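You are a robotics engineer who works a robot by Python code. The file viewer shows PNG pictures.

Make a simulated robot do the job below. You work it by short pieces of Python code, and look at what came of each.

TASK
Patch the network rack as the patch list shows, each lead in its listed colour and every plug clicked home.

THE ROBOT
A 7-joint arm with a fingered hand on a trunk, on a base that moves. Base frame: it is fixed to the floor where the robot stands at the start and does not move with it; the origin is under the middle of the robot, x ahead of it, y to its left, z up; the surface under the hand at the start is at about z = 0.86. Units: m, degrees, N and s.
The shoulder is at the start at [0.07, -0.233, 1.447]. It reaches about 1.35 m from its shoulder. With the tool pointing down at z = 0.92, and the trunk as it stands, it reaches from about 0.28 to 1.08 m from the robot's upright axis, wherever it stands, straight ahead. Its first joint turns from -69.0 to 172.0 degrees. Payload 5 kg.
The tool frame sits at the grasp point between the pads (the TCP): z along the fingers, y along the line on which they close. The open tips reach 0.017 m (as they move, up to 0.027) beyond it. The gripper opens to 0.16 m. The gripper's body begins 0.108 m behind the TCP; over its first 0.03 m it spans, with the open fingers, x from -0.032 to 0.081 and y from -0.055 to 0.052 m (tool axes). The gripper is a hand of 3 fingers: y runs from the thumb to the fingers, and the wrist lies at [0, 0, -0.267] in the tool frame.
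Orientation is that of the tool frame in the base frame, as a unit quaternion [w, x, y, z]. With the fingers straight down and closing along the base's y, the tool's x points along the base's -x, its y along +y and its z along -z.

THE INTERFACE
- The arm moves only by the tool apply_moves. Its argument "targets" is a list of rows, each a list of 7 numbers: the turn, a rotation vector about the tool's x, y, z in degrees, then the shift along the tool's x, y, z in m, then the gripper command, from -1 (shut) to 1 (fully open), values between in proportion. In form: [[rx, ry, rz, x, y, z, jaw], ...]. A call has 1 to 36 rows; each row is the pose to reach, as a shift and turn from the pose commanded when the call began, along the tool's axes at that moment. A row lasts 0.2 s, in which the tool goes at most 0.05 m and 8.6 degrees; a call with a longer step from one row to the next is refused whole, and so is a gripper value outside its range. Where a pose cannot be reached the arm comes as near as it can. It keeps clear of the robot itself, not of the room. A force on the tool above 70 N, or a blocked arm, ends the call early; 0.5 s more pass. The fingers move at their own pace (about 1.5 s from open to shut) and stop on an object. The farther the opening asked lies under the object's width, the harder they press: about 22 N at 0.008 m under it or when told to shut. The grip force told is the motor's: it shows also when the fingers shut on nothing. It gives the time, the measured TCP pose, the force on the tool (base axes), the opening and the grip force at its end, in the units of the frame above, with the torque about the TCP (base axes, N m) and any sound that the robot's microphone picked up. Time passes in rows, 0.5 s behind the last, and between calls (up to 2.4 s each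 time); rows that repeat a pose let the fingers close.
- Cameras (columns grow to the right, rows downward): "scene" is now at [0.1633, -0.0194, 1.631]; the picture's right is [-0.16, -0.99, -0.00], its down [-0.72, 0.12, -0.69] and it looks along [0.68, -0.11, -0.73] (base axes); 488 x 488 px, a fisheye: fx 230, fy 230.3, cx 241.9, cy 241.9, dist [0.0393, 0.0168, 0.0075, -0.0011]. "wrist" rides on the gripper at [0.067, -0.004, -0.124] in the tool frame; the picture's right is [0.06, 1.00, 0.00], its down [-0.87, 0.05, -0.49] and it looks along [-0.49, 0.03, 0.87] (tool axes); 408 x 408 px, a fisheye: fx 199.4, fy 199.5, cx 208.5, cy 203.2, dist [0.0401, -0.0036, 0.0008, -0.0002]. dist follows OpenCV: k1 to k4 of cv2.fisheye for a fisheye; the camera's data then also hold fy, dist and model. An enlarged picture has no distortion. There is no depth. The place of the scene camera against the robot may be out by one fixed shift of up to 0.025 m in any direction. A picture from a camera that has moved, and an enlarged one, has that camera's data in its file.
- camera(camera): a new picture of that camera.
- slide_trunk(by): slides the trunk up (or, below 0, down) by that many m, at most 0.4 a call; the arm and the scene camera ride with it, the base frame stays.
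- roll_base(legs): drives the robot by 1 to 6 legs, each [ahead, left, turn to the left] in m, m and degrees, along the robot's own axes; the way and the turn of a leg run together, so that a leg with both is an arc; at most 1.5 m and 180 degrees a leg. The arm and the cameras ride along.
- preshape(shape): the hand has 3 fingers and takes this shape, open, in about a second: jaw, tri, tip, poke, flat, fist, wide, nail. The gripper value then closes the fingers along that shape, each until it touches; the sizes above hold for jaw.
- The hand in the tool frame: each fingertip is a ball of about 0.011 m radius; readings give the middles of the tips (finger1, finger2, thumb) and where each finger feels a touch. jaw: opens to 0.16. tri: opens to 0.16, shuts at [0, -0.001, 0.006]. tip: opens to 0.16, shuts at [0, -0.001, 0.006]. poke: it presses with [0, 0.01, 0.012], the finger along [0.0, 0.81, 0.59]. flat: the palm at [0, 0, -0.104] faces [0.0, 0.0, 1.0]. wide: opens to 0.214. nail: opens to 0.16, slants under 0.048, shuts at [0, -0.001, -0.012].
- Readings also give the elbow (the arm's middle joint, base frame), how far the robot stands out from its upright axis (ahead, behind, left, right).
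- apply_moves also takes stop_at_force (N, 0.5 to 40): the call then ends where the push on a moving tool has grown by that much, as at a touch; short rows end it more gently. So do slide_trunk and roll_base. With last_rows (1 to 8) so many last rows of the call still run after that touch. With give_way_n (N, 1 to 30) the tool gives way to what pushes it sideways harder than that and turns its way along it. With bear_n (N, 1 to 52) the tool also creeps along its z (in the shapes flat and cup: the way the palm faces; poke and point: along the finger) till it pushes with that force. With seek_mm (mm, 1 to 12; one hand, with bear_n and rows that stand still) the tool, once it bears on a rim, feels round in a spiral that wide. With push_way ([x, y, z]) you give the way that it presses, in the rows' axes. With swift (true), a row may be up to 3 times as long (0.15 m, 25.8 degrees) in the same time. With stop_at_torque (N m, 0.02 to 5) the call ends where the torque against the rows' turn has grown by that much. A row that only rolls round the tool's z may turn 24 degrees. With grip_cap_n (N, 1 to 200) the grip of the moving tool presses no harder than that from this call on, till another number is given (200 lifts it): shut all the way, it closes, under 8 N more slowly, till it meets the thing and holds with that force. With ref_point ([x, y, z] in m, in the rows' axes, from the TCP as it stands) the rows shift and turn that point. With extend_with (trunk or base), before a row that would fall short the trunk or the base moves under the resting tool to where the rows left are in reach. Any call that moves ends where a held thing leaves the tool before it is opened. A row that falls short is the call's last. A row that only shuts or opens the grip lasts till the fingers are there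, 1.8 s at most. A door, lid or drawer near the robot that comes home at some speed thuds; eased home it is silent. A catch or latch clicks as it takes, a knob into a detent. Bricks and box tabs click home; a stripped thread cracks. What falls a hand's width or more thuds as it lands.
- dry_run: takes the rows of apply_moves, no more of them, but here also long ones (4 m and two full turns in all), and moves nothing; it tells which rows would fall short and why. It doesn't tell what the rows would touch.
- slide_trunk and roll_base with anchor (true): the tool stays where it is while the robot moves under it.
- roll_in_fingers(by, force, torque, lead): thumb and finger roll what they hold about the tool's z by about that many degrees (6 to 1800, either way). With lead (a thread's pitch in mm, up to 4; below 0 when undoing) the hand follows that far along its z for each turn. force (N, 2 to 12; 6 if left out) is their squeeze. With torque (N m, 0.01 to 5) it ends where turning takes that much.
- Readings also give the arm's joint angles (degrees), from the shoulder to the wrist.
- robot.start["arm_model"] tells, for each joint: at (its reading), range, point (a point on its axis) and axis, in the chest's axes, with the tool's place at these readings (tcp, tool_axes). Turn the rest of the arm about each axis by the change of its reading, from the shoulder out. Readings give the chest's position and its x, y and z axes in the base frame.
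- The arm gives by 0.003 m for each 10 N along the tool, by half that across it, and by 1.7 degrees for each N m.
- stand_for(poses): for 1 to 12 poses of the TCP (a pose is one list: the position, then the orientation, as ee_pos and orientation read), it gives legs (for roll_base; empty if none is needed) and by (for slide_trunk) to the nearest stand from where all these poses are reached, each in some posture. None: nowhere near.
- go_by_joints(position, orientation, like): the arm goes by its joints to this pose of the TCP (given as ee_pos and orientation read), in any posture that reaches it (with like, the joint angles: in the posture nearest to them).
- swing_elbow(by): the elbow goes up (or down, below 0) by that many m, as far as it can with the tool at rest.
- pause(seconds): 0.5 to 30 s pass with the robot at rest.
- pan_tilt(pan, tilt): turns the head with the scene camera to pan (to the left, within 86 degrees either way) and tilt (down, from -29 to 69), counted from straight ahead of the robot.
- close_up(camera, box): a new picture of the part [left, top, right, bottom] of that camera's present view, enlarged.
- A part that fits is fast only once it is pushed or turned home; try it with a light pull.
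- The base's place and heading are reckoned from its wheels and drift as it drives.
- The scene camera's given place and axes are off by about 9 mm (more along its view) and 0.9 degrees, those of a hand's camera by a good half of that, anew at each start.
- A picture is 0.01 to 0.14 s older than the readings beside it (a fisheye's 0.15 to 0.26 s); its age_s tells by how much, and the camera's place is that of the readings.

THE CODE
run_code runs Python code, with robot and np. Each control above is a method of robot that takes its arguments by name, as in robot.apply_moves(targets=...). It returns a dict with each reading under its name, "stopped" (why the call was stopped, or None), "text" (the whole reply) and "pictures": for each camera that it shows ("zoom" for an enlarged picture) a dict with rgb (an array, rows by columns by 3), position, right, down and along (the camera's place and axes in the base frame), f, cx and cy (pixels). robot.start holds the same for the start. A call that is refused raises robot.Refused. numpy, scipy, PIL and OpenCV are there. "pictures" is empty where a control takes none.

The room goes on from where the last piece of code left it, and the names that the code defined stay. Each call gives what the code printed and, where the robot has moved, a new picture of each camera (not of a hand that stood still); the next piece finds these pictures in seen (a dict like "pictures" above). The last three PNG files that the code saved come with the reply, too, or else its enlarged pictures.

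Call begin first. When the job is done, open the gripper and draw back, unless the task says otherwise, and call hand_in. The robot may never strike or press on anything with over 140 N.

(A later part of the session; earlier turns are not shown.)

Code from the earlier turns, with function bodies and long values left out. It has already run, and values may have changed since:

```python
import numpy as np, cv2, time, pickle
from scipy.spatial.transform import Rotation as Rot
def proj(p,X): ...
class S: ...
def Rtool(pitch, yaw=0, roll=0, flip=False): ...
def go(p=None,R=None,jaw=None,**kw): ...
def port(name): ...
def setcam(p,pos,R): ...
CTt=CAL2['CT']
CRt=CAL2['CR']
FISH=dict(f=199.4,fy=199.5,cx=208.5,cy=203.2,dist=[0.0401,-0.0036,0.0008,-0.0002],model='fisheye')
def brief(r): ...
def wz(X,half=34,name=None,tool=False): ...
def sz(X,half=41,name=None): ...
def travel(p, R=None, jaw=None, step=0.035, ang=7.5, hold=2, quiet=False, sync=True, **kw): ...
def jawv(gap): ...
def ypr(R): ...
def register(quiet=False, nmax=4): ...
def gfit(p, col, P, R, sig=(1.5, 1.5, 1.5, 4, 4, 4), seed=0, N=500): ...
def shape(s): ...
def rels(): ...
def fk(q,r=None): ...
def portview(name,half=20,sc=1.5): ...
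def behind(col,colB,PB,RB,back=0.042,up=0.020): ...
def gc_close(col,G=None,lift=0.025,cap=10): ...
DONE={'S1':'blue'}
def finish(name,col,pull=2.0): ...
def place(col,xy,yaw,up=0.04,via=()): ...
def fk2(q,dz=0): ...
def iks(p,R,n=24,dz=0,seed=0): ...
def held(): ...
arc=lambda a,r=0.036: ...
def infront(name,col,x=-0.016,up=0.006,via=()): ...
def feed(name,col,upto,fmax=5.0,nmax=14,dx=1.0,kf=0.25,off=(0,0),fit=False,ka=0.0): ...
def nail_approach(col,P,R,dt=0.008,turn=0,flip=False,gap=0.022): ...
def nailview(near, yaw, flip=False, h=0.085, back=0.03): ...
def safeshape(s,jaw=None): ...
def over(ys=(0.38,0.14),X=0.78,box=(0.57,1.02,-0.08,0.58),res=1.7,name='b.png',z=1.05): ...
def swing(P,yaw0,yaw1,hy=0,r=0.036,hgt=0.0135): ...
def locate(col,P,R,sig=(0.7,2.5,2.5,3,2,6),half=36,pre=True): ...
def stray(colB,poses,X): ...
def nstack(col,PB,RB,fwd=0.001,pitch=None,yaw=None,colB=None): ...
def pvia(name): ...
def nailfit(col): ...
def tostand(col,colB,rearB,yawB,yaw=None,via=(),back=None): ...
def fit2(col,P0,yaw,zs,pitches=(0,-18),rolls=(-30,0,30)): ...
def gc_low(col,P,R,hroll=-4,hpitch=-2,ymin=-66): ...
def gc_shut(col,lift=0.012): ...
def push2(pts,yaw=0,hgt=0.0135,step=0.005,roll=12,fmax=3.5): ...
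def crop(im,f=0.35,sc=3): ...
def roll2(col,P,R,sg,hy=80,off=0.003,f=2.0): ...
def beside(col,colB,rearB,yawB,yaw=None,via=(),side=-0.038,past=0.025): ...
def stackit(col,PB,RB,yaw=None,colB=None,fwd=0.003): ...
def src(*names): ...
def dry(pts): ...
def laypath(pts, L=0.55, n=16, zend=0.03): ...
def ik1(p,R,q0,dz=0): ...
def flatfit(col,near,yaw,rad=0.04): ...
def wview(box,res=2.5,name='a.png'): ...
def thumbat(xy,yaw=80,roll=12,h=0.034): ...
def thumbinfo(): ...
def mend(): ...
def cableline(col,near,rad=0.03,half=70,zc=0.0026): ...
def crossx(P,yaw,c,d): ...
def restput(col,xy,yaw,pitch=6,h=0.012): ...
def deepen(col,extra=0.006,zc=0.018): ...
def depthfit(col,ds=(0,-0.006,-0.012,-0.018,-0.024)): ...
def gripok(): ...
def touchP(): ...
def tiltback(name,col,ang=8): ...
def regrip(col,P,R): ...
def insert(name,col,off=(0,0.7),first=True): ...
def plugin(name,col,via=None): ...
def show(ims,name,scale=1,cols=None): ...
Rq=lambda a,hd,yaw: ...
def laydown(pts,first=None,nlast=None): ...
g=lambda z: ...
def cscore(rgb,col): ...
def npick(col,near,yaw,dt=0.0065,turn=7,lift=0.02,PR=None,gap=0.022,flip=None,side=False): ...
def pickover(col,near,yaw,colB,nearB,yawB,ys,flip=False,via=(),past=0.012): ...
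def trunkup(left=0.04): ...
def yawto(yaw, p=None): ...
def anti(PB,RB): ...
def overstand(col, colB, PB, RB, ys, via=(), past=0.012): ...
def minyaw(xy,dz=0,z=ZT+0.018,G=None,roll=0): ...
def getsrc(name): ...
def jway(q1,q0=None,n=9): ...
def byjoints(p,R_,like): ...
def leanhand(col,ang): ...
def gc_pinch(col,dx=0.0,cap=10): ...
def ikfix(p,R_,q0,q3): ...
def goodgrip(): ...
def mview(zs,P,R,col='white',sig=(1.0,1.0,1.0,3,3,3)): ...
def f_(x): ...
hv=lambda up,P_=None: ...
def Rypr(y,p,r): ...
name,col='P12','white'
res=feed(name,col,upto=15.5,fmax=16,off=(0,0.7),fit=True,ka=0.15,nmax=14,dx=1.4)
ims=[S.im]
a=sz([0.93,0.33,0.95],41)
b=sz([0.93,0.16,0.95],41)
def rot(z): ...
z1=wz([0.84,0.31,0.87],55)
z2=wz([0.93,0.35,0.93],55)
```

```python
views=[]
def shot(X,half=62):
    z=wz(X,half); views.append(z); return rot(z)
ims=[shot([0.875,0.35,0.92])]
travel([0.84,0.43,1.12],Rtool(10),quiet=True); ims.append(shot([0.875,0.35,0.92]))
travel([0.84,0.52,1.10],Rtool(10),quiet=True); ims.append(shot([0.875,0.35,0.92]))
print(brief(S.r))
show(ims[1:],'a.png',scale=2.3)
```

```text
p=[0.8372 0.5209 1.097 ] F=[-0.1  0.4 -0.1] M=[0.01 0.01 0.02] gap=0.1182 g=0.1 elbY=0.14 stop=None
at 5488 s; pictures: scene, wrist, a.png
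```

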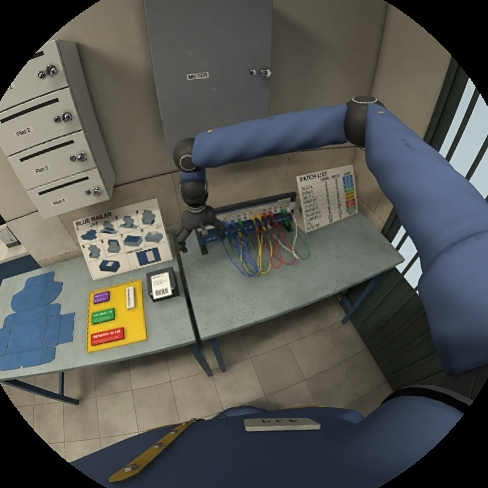

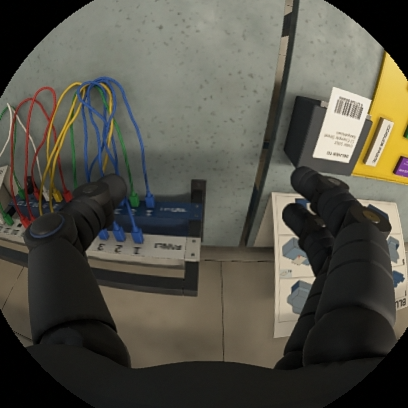

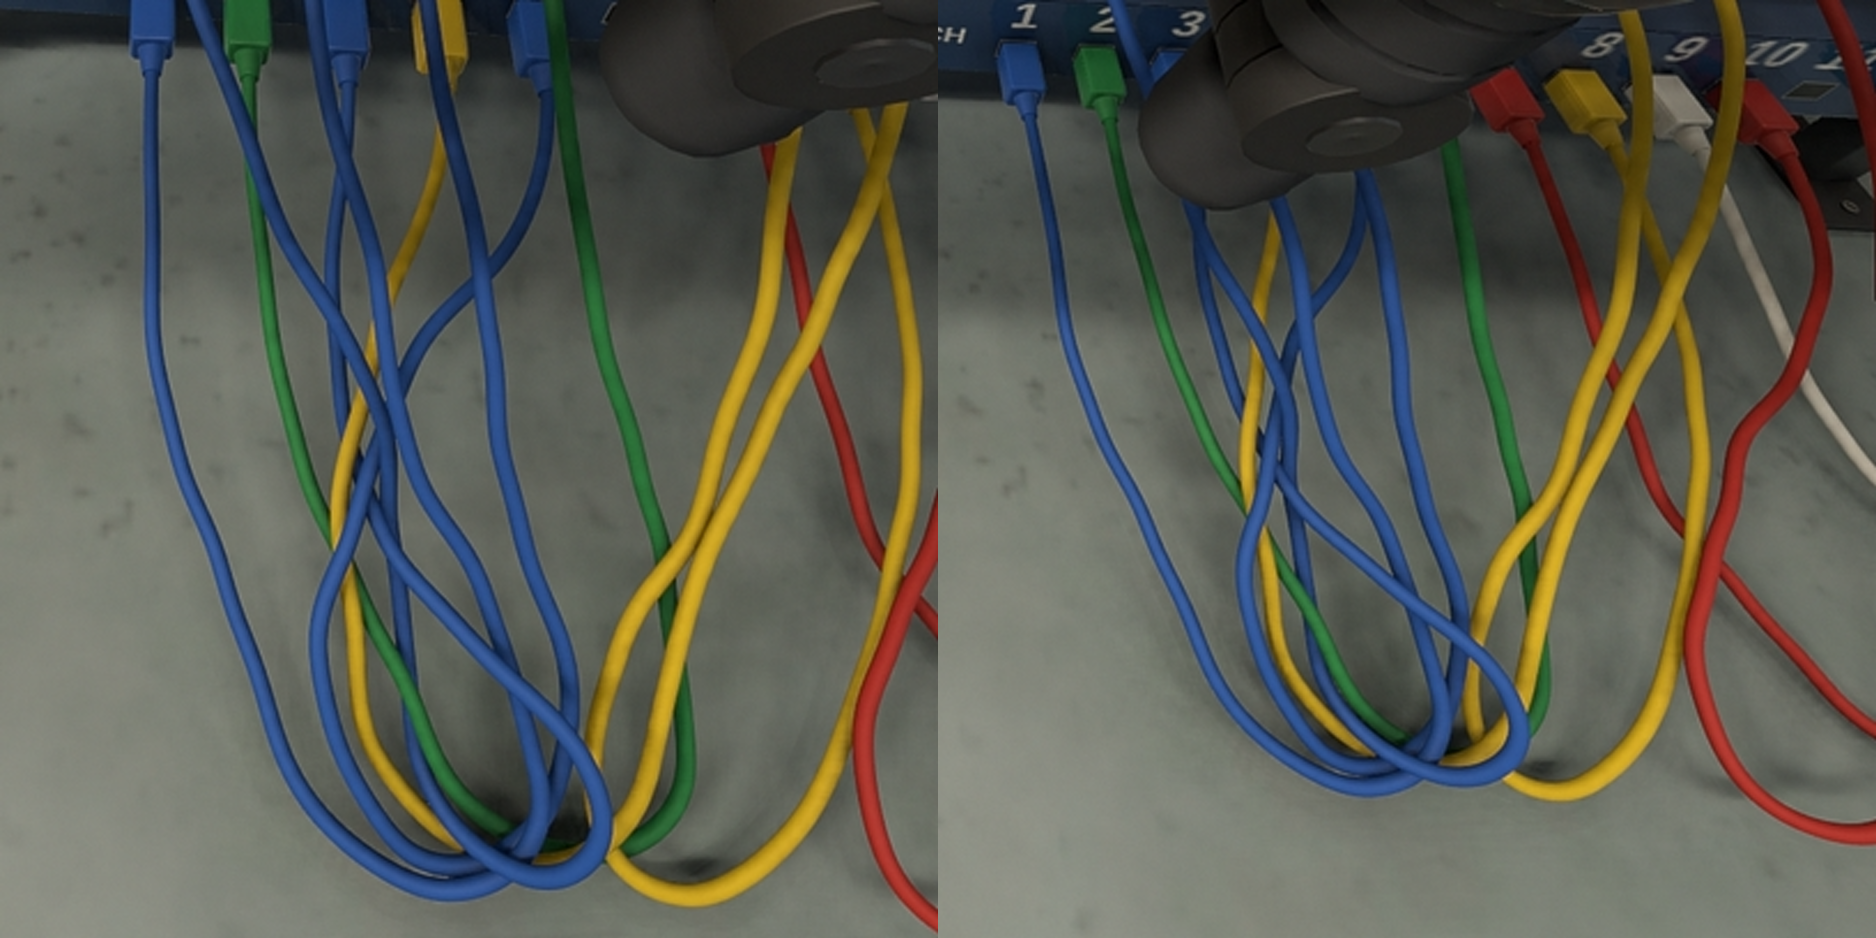

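```python
ims=[]
travel([0.80,0.44,1.04],Rtool(10),quiet=True); ims.append(shot([0.785,0.325,0.87],38))
travel([0.78,0.33,1.04],Rtool(10),quiet=True); ims.append(shot([0.785,0.325,0.87],42))
travel([0.78,0.23,1.04],Rtool(10),quiet=True); ims.append(shot([0.785,0.325,0.87],38))
print(brief(S.r))
show(ims,'a.png',scale=1.55)
```

```text
p=[0.78   0.2284 1.0368] F=[-0.1 -0.3 -0.3] M=[ 0.02 -0.03  0.02] gap=0.1182 g=0.0 elbY=-0.07 stop=None
at 5493 s; pictures: scene, wrist, a.png
```

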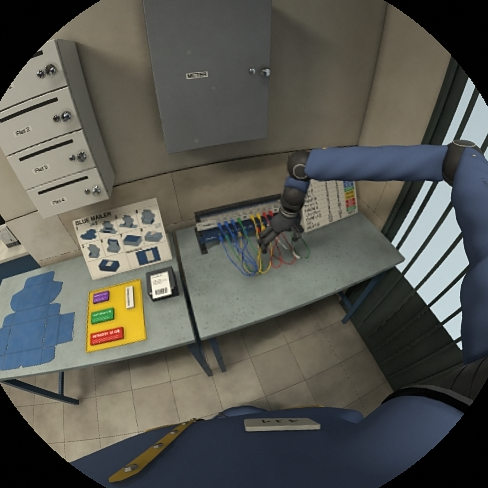

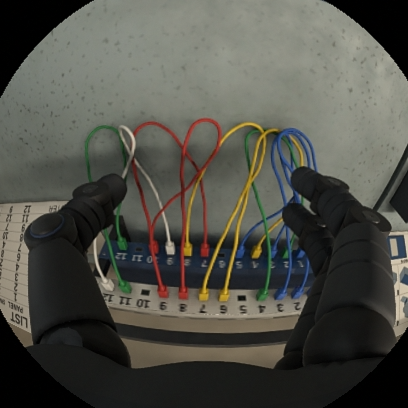

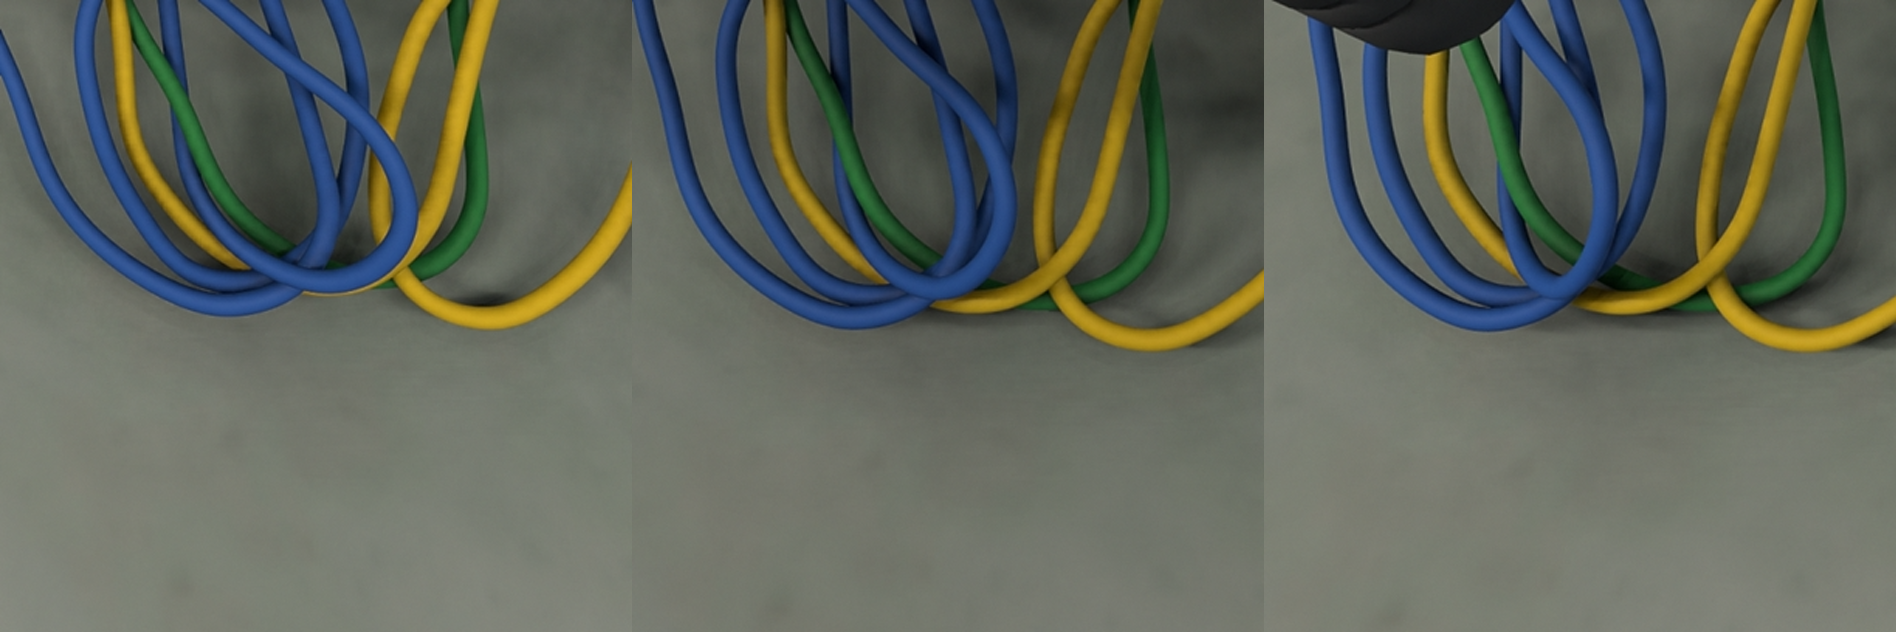

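```python
rows=[]
for y in (0.37,0.29,0.19,0.10):
    travel([0.85,y,1.11],Rtool(10),quiet=True); register(quiet=True)
    for n_,c_ in DONE.items():
        if abs(port(n_)[1]-y)<=0.047:
            z=wz(port(n_)-[0.014,0,0],20)
            P0=port(n_)-[0.0252,0,0]
            P2,R2,inf=gfit(z,c_,P0,np.eye(3),(0.3,1,1,2,2,2))
            # rear position along X, taking the known height of the port
            d=P2-z['position']; X=z['position']+d*(port(n_)[2]+0.0006-z['position'][2])/d[2]
            rows.append((n_,c_,round((X[0]-port(n_)[0])*1000,1),round(inf['q'],2),rot(z)))
seen_={}
for r_ in rows: seen_.setdefault(r_[0],r_)
order=sorted(seen_,key=lambda n:(n[0],int(n[1:])))
print(len(order),[seen_[n][:4] for n in order])
show([cv2.resize(seen_[n][4],(370,370)) for n in order],'a.png',cols=5)
```

```text
18 [('P2', 'blue', np.float64(-26.6), np.float64(0.59)), ('P3', 'blue', np.float64(-25.8), np.float64(0.58)), ('P4', 'green', np.float64(-24.6), np.float64(0.52)), ('P6', 'yellow', np.float64(-25.1), np.float64(0.64)), ('P7', 'yellow', np.float64(-24.9), np.float64(0.6)), ('P8', 'red', np.float64(-25.3), np.float64(0.57)), ('P9', 'red', np.float64(-24.7), np.float64(0.58)), ('P11', 'green', np.float64(-24.7), np.float64(0.56)), ('P12', 'white', np.float64(-24.1), np.float64(0.62)), ('S2', 'green', np.float64(-25.6), np.float64(0.45)), ('S3', 'blue', np.float64(-25.7), np.float64(0.5)), ('S4', 'yellow', np.float64(-25.6), np.float64(0.64)), ('S5', 'blue', np.float64(-25.1), np.float64(0.58)), ('S7', 'red', np.float64(-25.9), np.float64(0.61)), ('S8', 'yellow', np.float64(-25.0), np.float64(0.48)), ('S9', 'white', np.float64(-24.8), np.float64(0.64)), ('S10', 'red', np.float64(-24.8), np.float64(0.59)), ('S12', 'green', np.float64(-25.1), np.float64(0.56))]
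at 5498 s; pictures: scene, wrist, a.png
```

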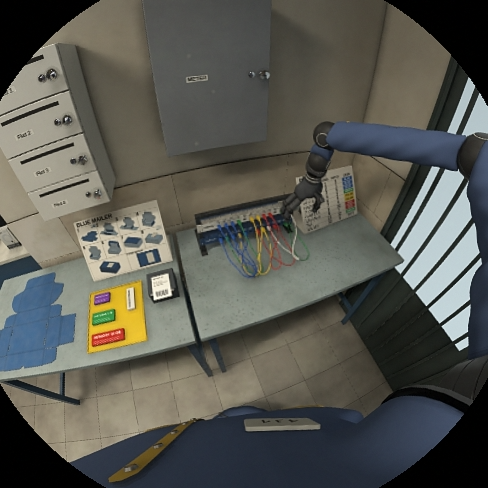

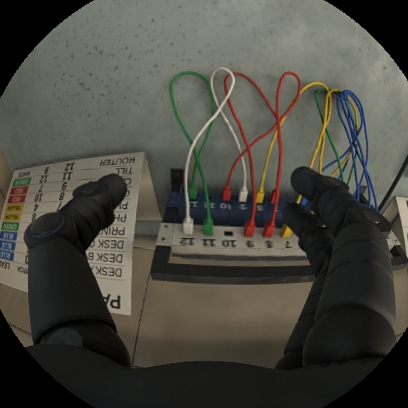

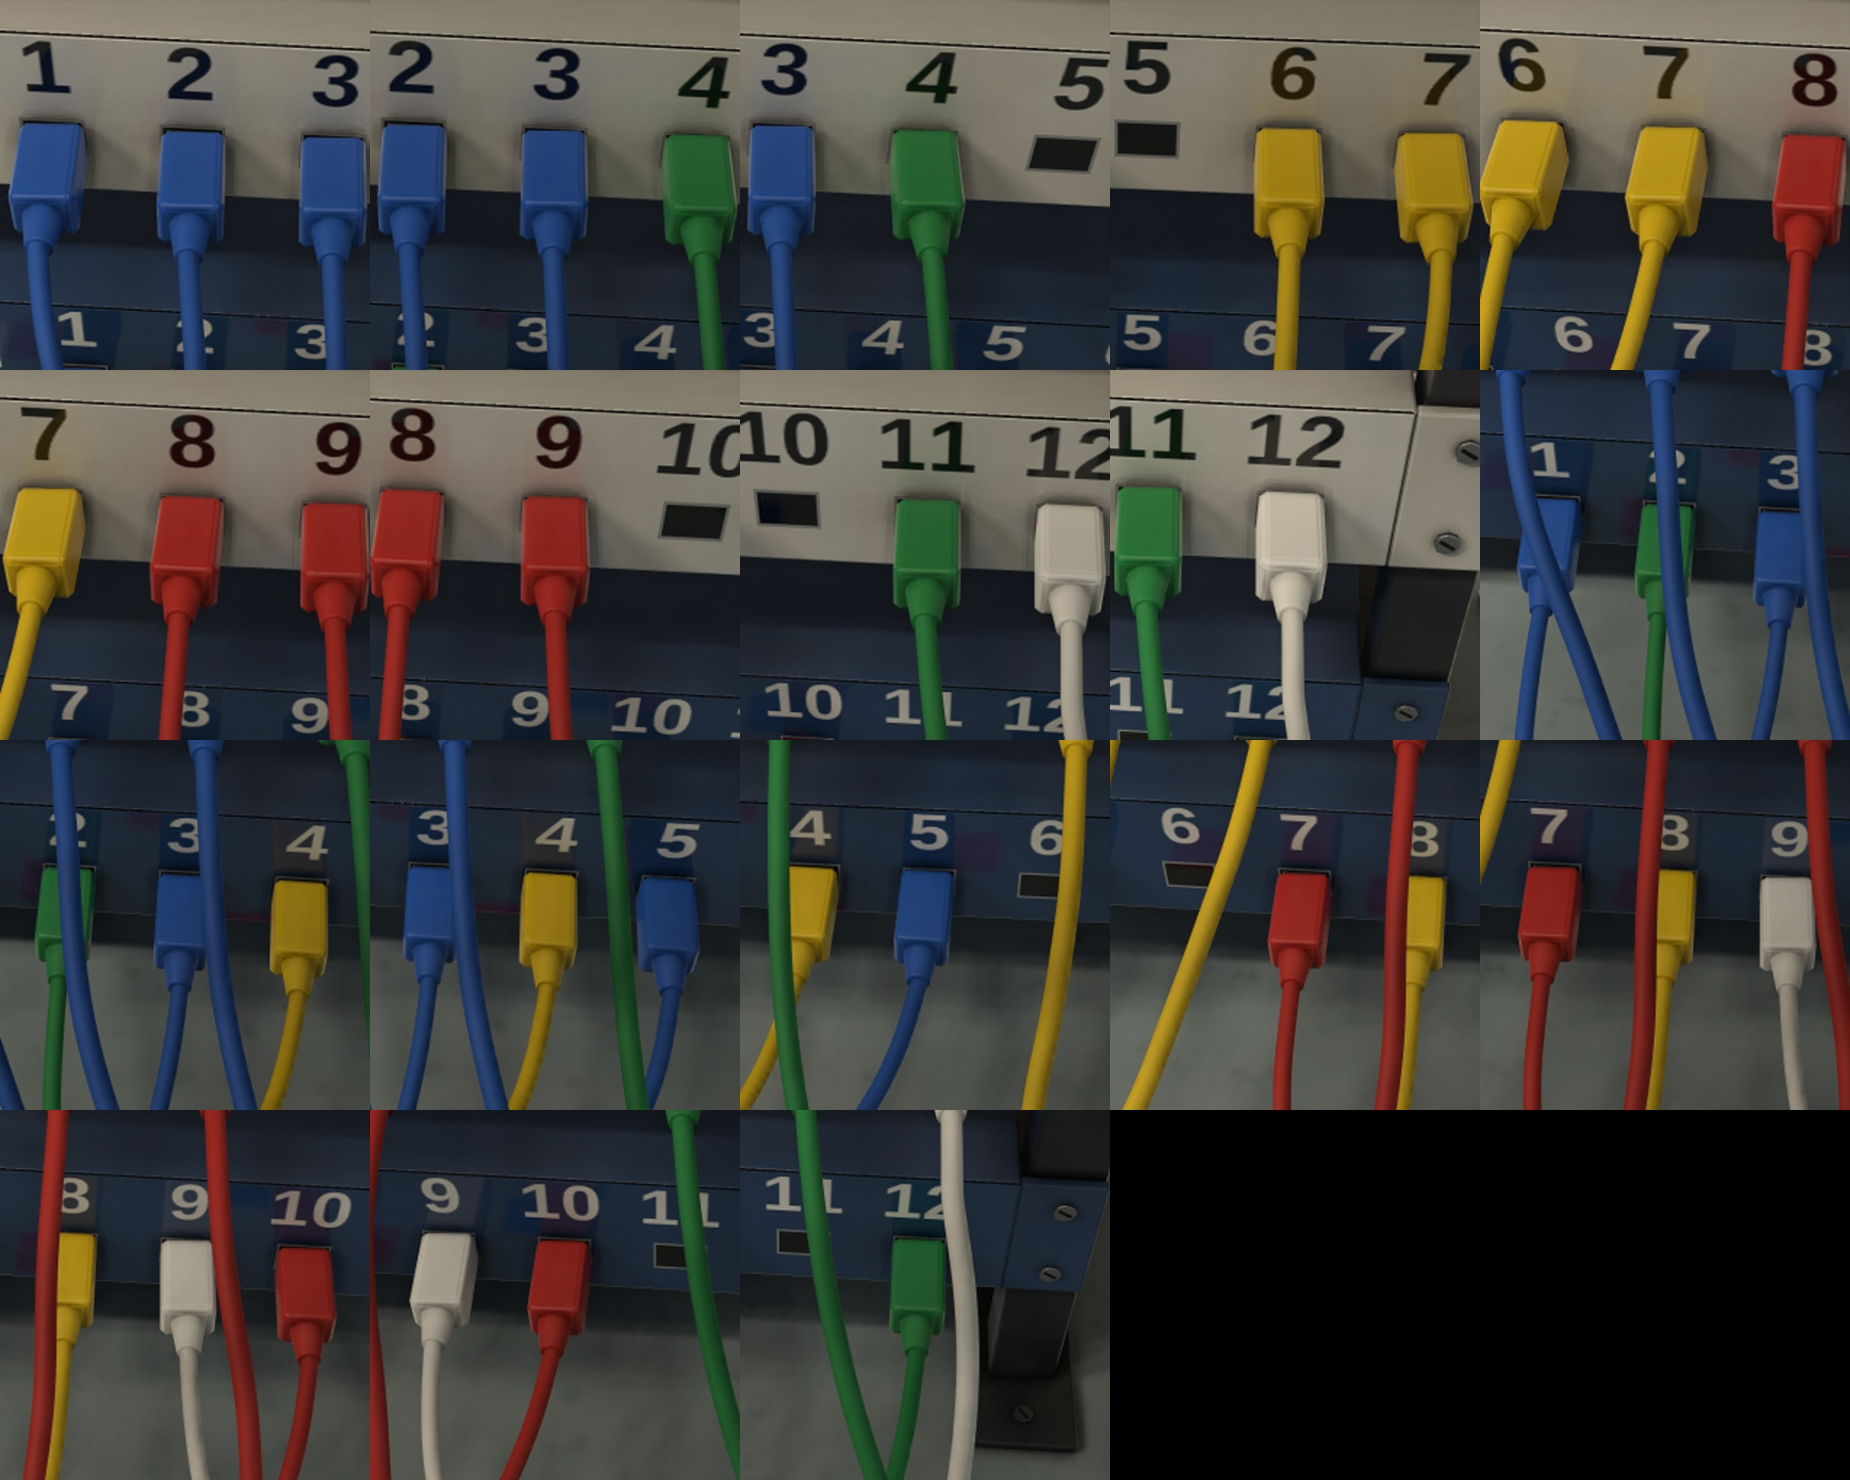

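```python
def measure(names,stands,half=20):
    obs={n:[] for n in names}; ims=[]
    for p_,R_ in stands:
        travel(p_,R_,quiet=True); register(quiet=True)
        for n_ in names:
            P0=port(n_)-[0.0255,0,0]
            cam=setcam(FISH,S.p+S.R@CTt,S.R@CRt); u,v_=proj(cam,P0)
            if np.hypot(u-208,v_-203)>150 or v_>300: continue
            z=wz(port(n_)-[0.014,0,0],half)
            P2,R2,inf=gfit(z,DONE[n_],P0,np.eye(3),(0.3,1,1,2,2,2))
            if inf['n']>45 and inf['q']>0.45: obs[n_].append((z['position'].copy(),P2+R2@[0.008,0,0],R2,inf['q']))
    for n_ in names:
        o=obs[n_]
        if len(o)<2: print(n_,'few',len(o)); continue
        D=[(c-p)/np.linalg.norm(c-p) for p,c,_,_ in o]; A=sum(np.eye(3)-np.outer(d,d) for d in D); b=sum((np.eye(3)-np.outer(d,d))@k[0] for d,k in zip(D,o))
        C=np.linalg.solve(A,b); R=Rot.from_matrix([k[2] for k in o]).mean().as_matrix()
        res=[np.linalg.norm((np.eye(3)-np.outer(d,d))@(C-k[0]))*1000 for d,k in zip(D,o)]
        print(n_,len(o),'rear',np.round((C-R@[0.008,0,0]-port(n_))*1000,1),ypr(R),'res %.2f'%np.mean(res),'cond %.2f'%np.linalg.eigvalsh(A)[0])
    return obs
st=[([0.85,0.31,1.11],Rtool(10)),([0.94,0.35,1.12],Rtool(5)),([0.94,0.42,1.12],Rtool(5)),([0.86,0.44,1.10],Rtool(20)),([0.86,0.37,1.08],Rtool(45))]
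o1=measure(['P1','P2','P3','P4','P6','S1','S2','S3','S4','S5'],st)
print(brief(S.r))
```

```text
P1 5 rear [-25.2  -1.5  -0.3] [ 2.6 -1.2 -1.3] res 0.13 cond 0.45
P2 5 rear [-25.6  -1.6  -0.3] [ 2.8 -1.  -0.1] res 0.10 cond 0.46
P3 5 rear [-25.   -0.5   0.1] [ 1.   0.  -1.7] res 0.08 cond 0.46
P4 5 rear [-24.2  -0.5   0.1] [ 0.9  0.6 -1.6] res 0.06 cond 0.45
P6 4 rear [-24.8   0.2   0.4] [ 0.1  0.6 -0.7] res 0.06 cond 0.35
S1 5 rear [-25.4  -0.9   0.2] [ 1.9  0.1 -0.5] res 0.20 cond 0.31
S2 4 rear [-25.5  -0.1   0.6] [ 0.4  0.5 -0.1] res 0.10 cond 0.26
S3 4 rear [-25.6   0.4   0.5] [-0.3  0.4 -0.2] res 0.20 cond 0.24
S4 3 rear [-25.5   1.2   0.6] [-1.5 -0.6 -1.2] res 0.18 cond 0.16
S5 4 rear [-24.8   1.1   0.3] [-1.1 -0.7  0.6] res 0.12 cond 0.21
p=[0.8603 0.3686 1.0792] F=[0.3 0.4 0.4] M=[-0.05 -0.02 -0.01] gap=0.1182 g=0.1 elbY=-0.03 stop=None
at 5506 s; pictures: scene, wrist, 9477_zoom.png, 9478_zoom.png, 9479_zoom.png
```

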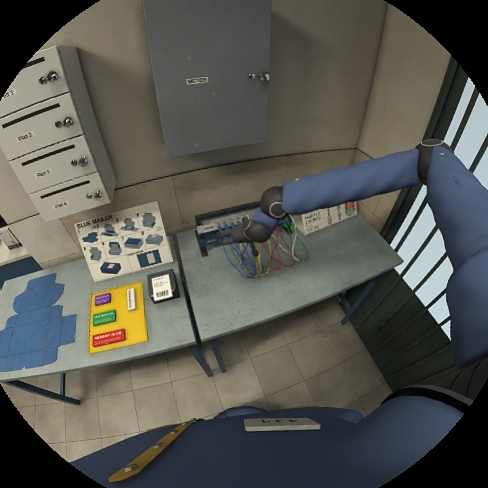

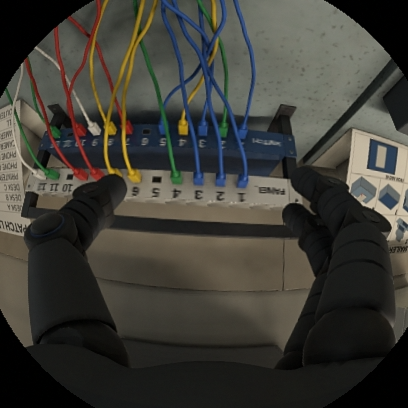

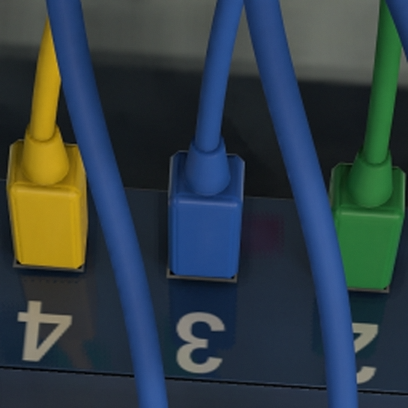

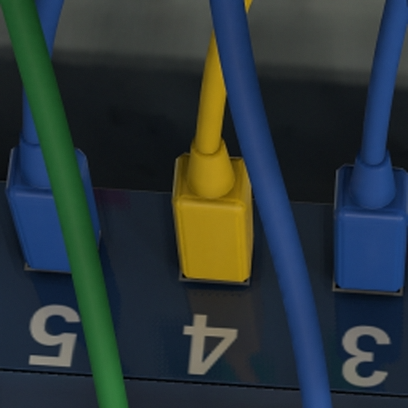

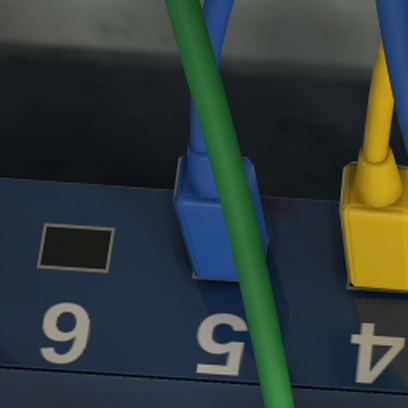

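```python
travel([0.78,0.34,1.14],Rtool(25),quiet=True)
r=travel([0.60,0.42,1.20],Rtool(10),jaw=1.0)
r=robot.pause(seconds=5); print(r['text'][:600])
a=sz([0.95,0.25,0.95],62); b=sz([0.99,-0.12,0.97],45)
show([a,b],'a.png',scale=1.9)
s=robot.camera(camera='scene')['pictures']['scene']
show([robot.start['pictures']['scene'],s],'b.png',scale=1.9)
```

```text
p=[0.6039 0.4233 1.2028] F=[-0.9  0.4  0.3] M=[-0.03 -0.02 -0.02] gap=0.1590 g=0.1 elbY=0.03 stop=None []
clock: 5514.3
ee_pos: [0.6684, 0.2574, 1.2029]
orientation: [0.085, 0.135, 0.987, -0.013]
force: [0.9, -0.9, 0.5]
mean force: [0.07, 0.02, -0.02]
moment: [0.0, -0.01, 0.02]
finger_gap: 0.159
gripper_force: 0.0
shape: tip
fingertips: [[0.0153, 0.0909, 0.0061], [-0.0141, 0.0901, 0.0054], [-0.0003, -0.092, 0.0049]]
joint angles: [109.9, 32.4, -111.0, 138.5, -71.9, -6.3, 93.5]
elbow: [0.486, -0.1042, 1.6962]
trunk travel left (down, up): [-0.934, 0.006]
robot x, y, heading: [0.2209, 0.584, -25.7]
stands out: [0.63, 0.28, 0.28, 0.6]
chest position: [0.2236, 0.578, 1.5431]
chest axes: [[0.901, -0.43
at 5514 s; pictures: scene, wrist, a.png, b.png
```

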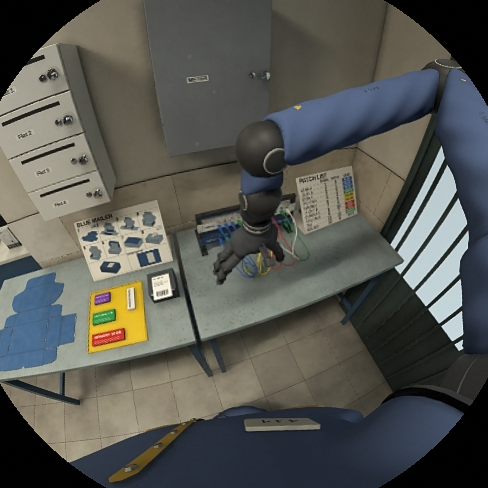

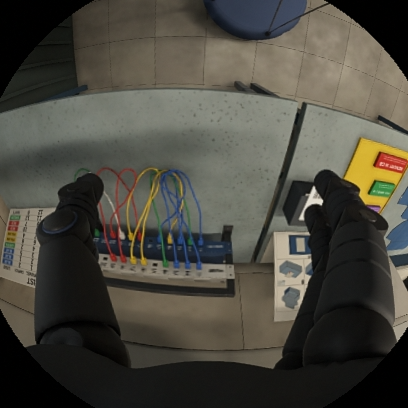

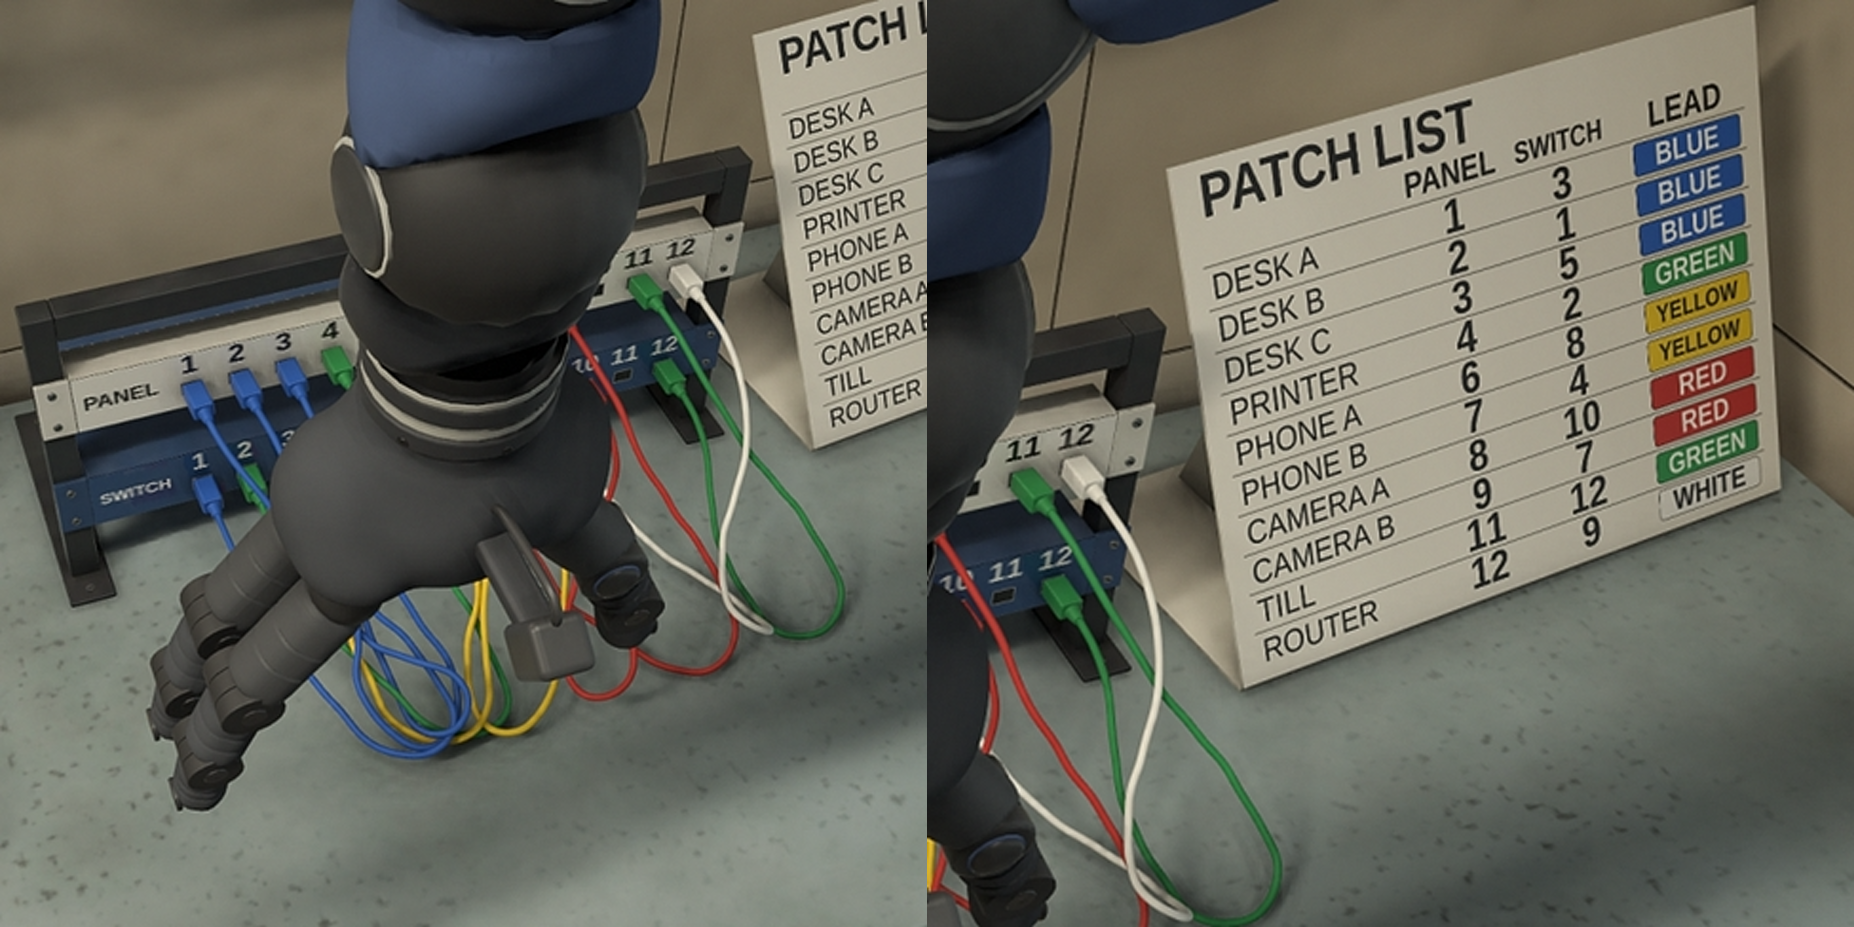

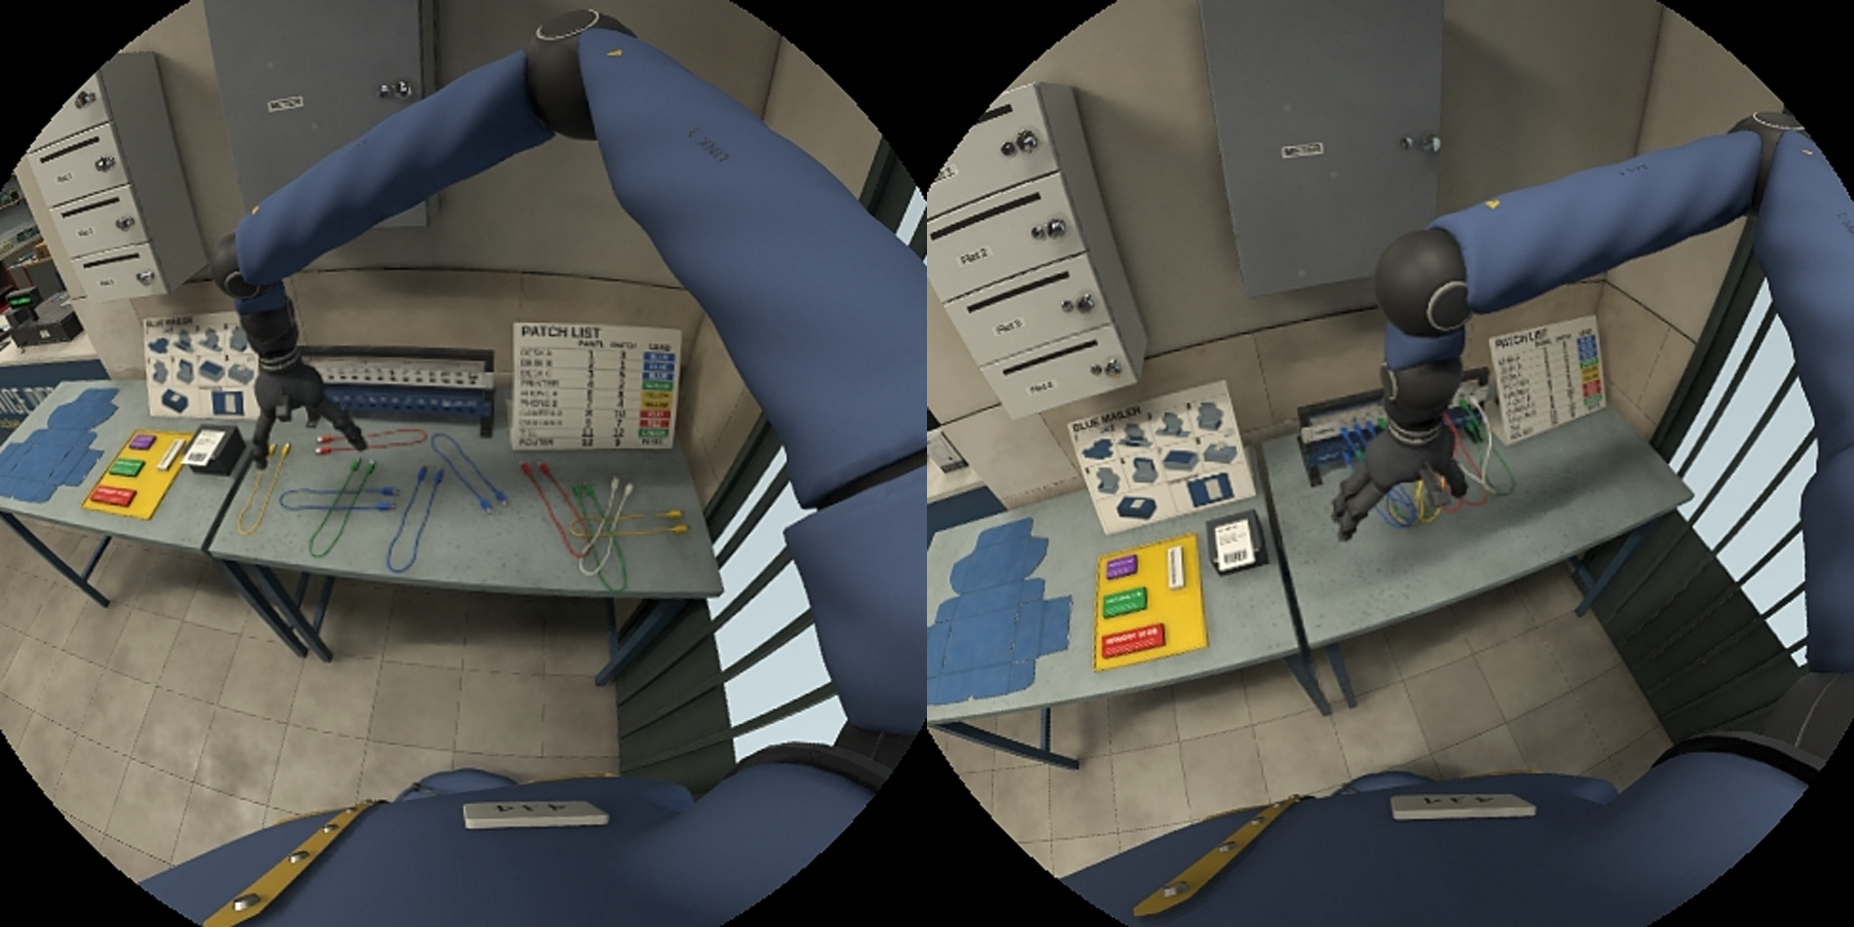

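Request:
hand_in()

```text
Handed in.
```

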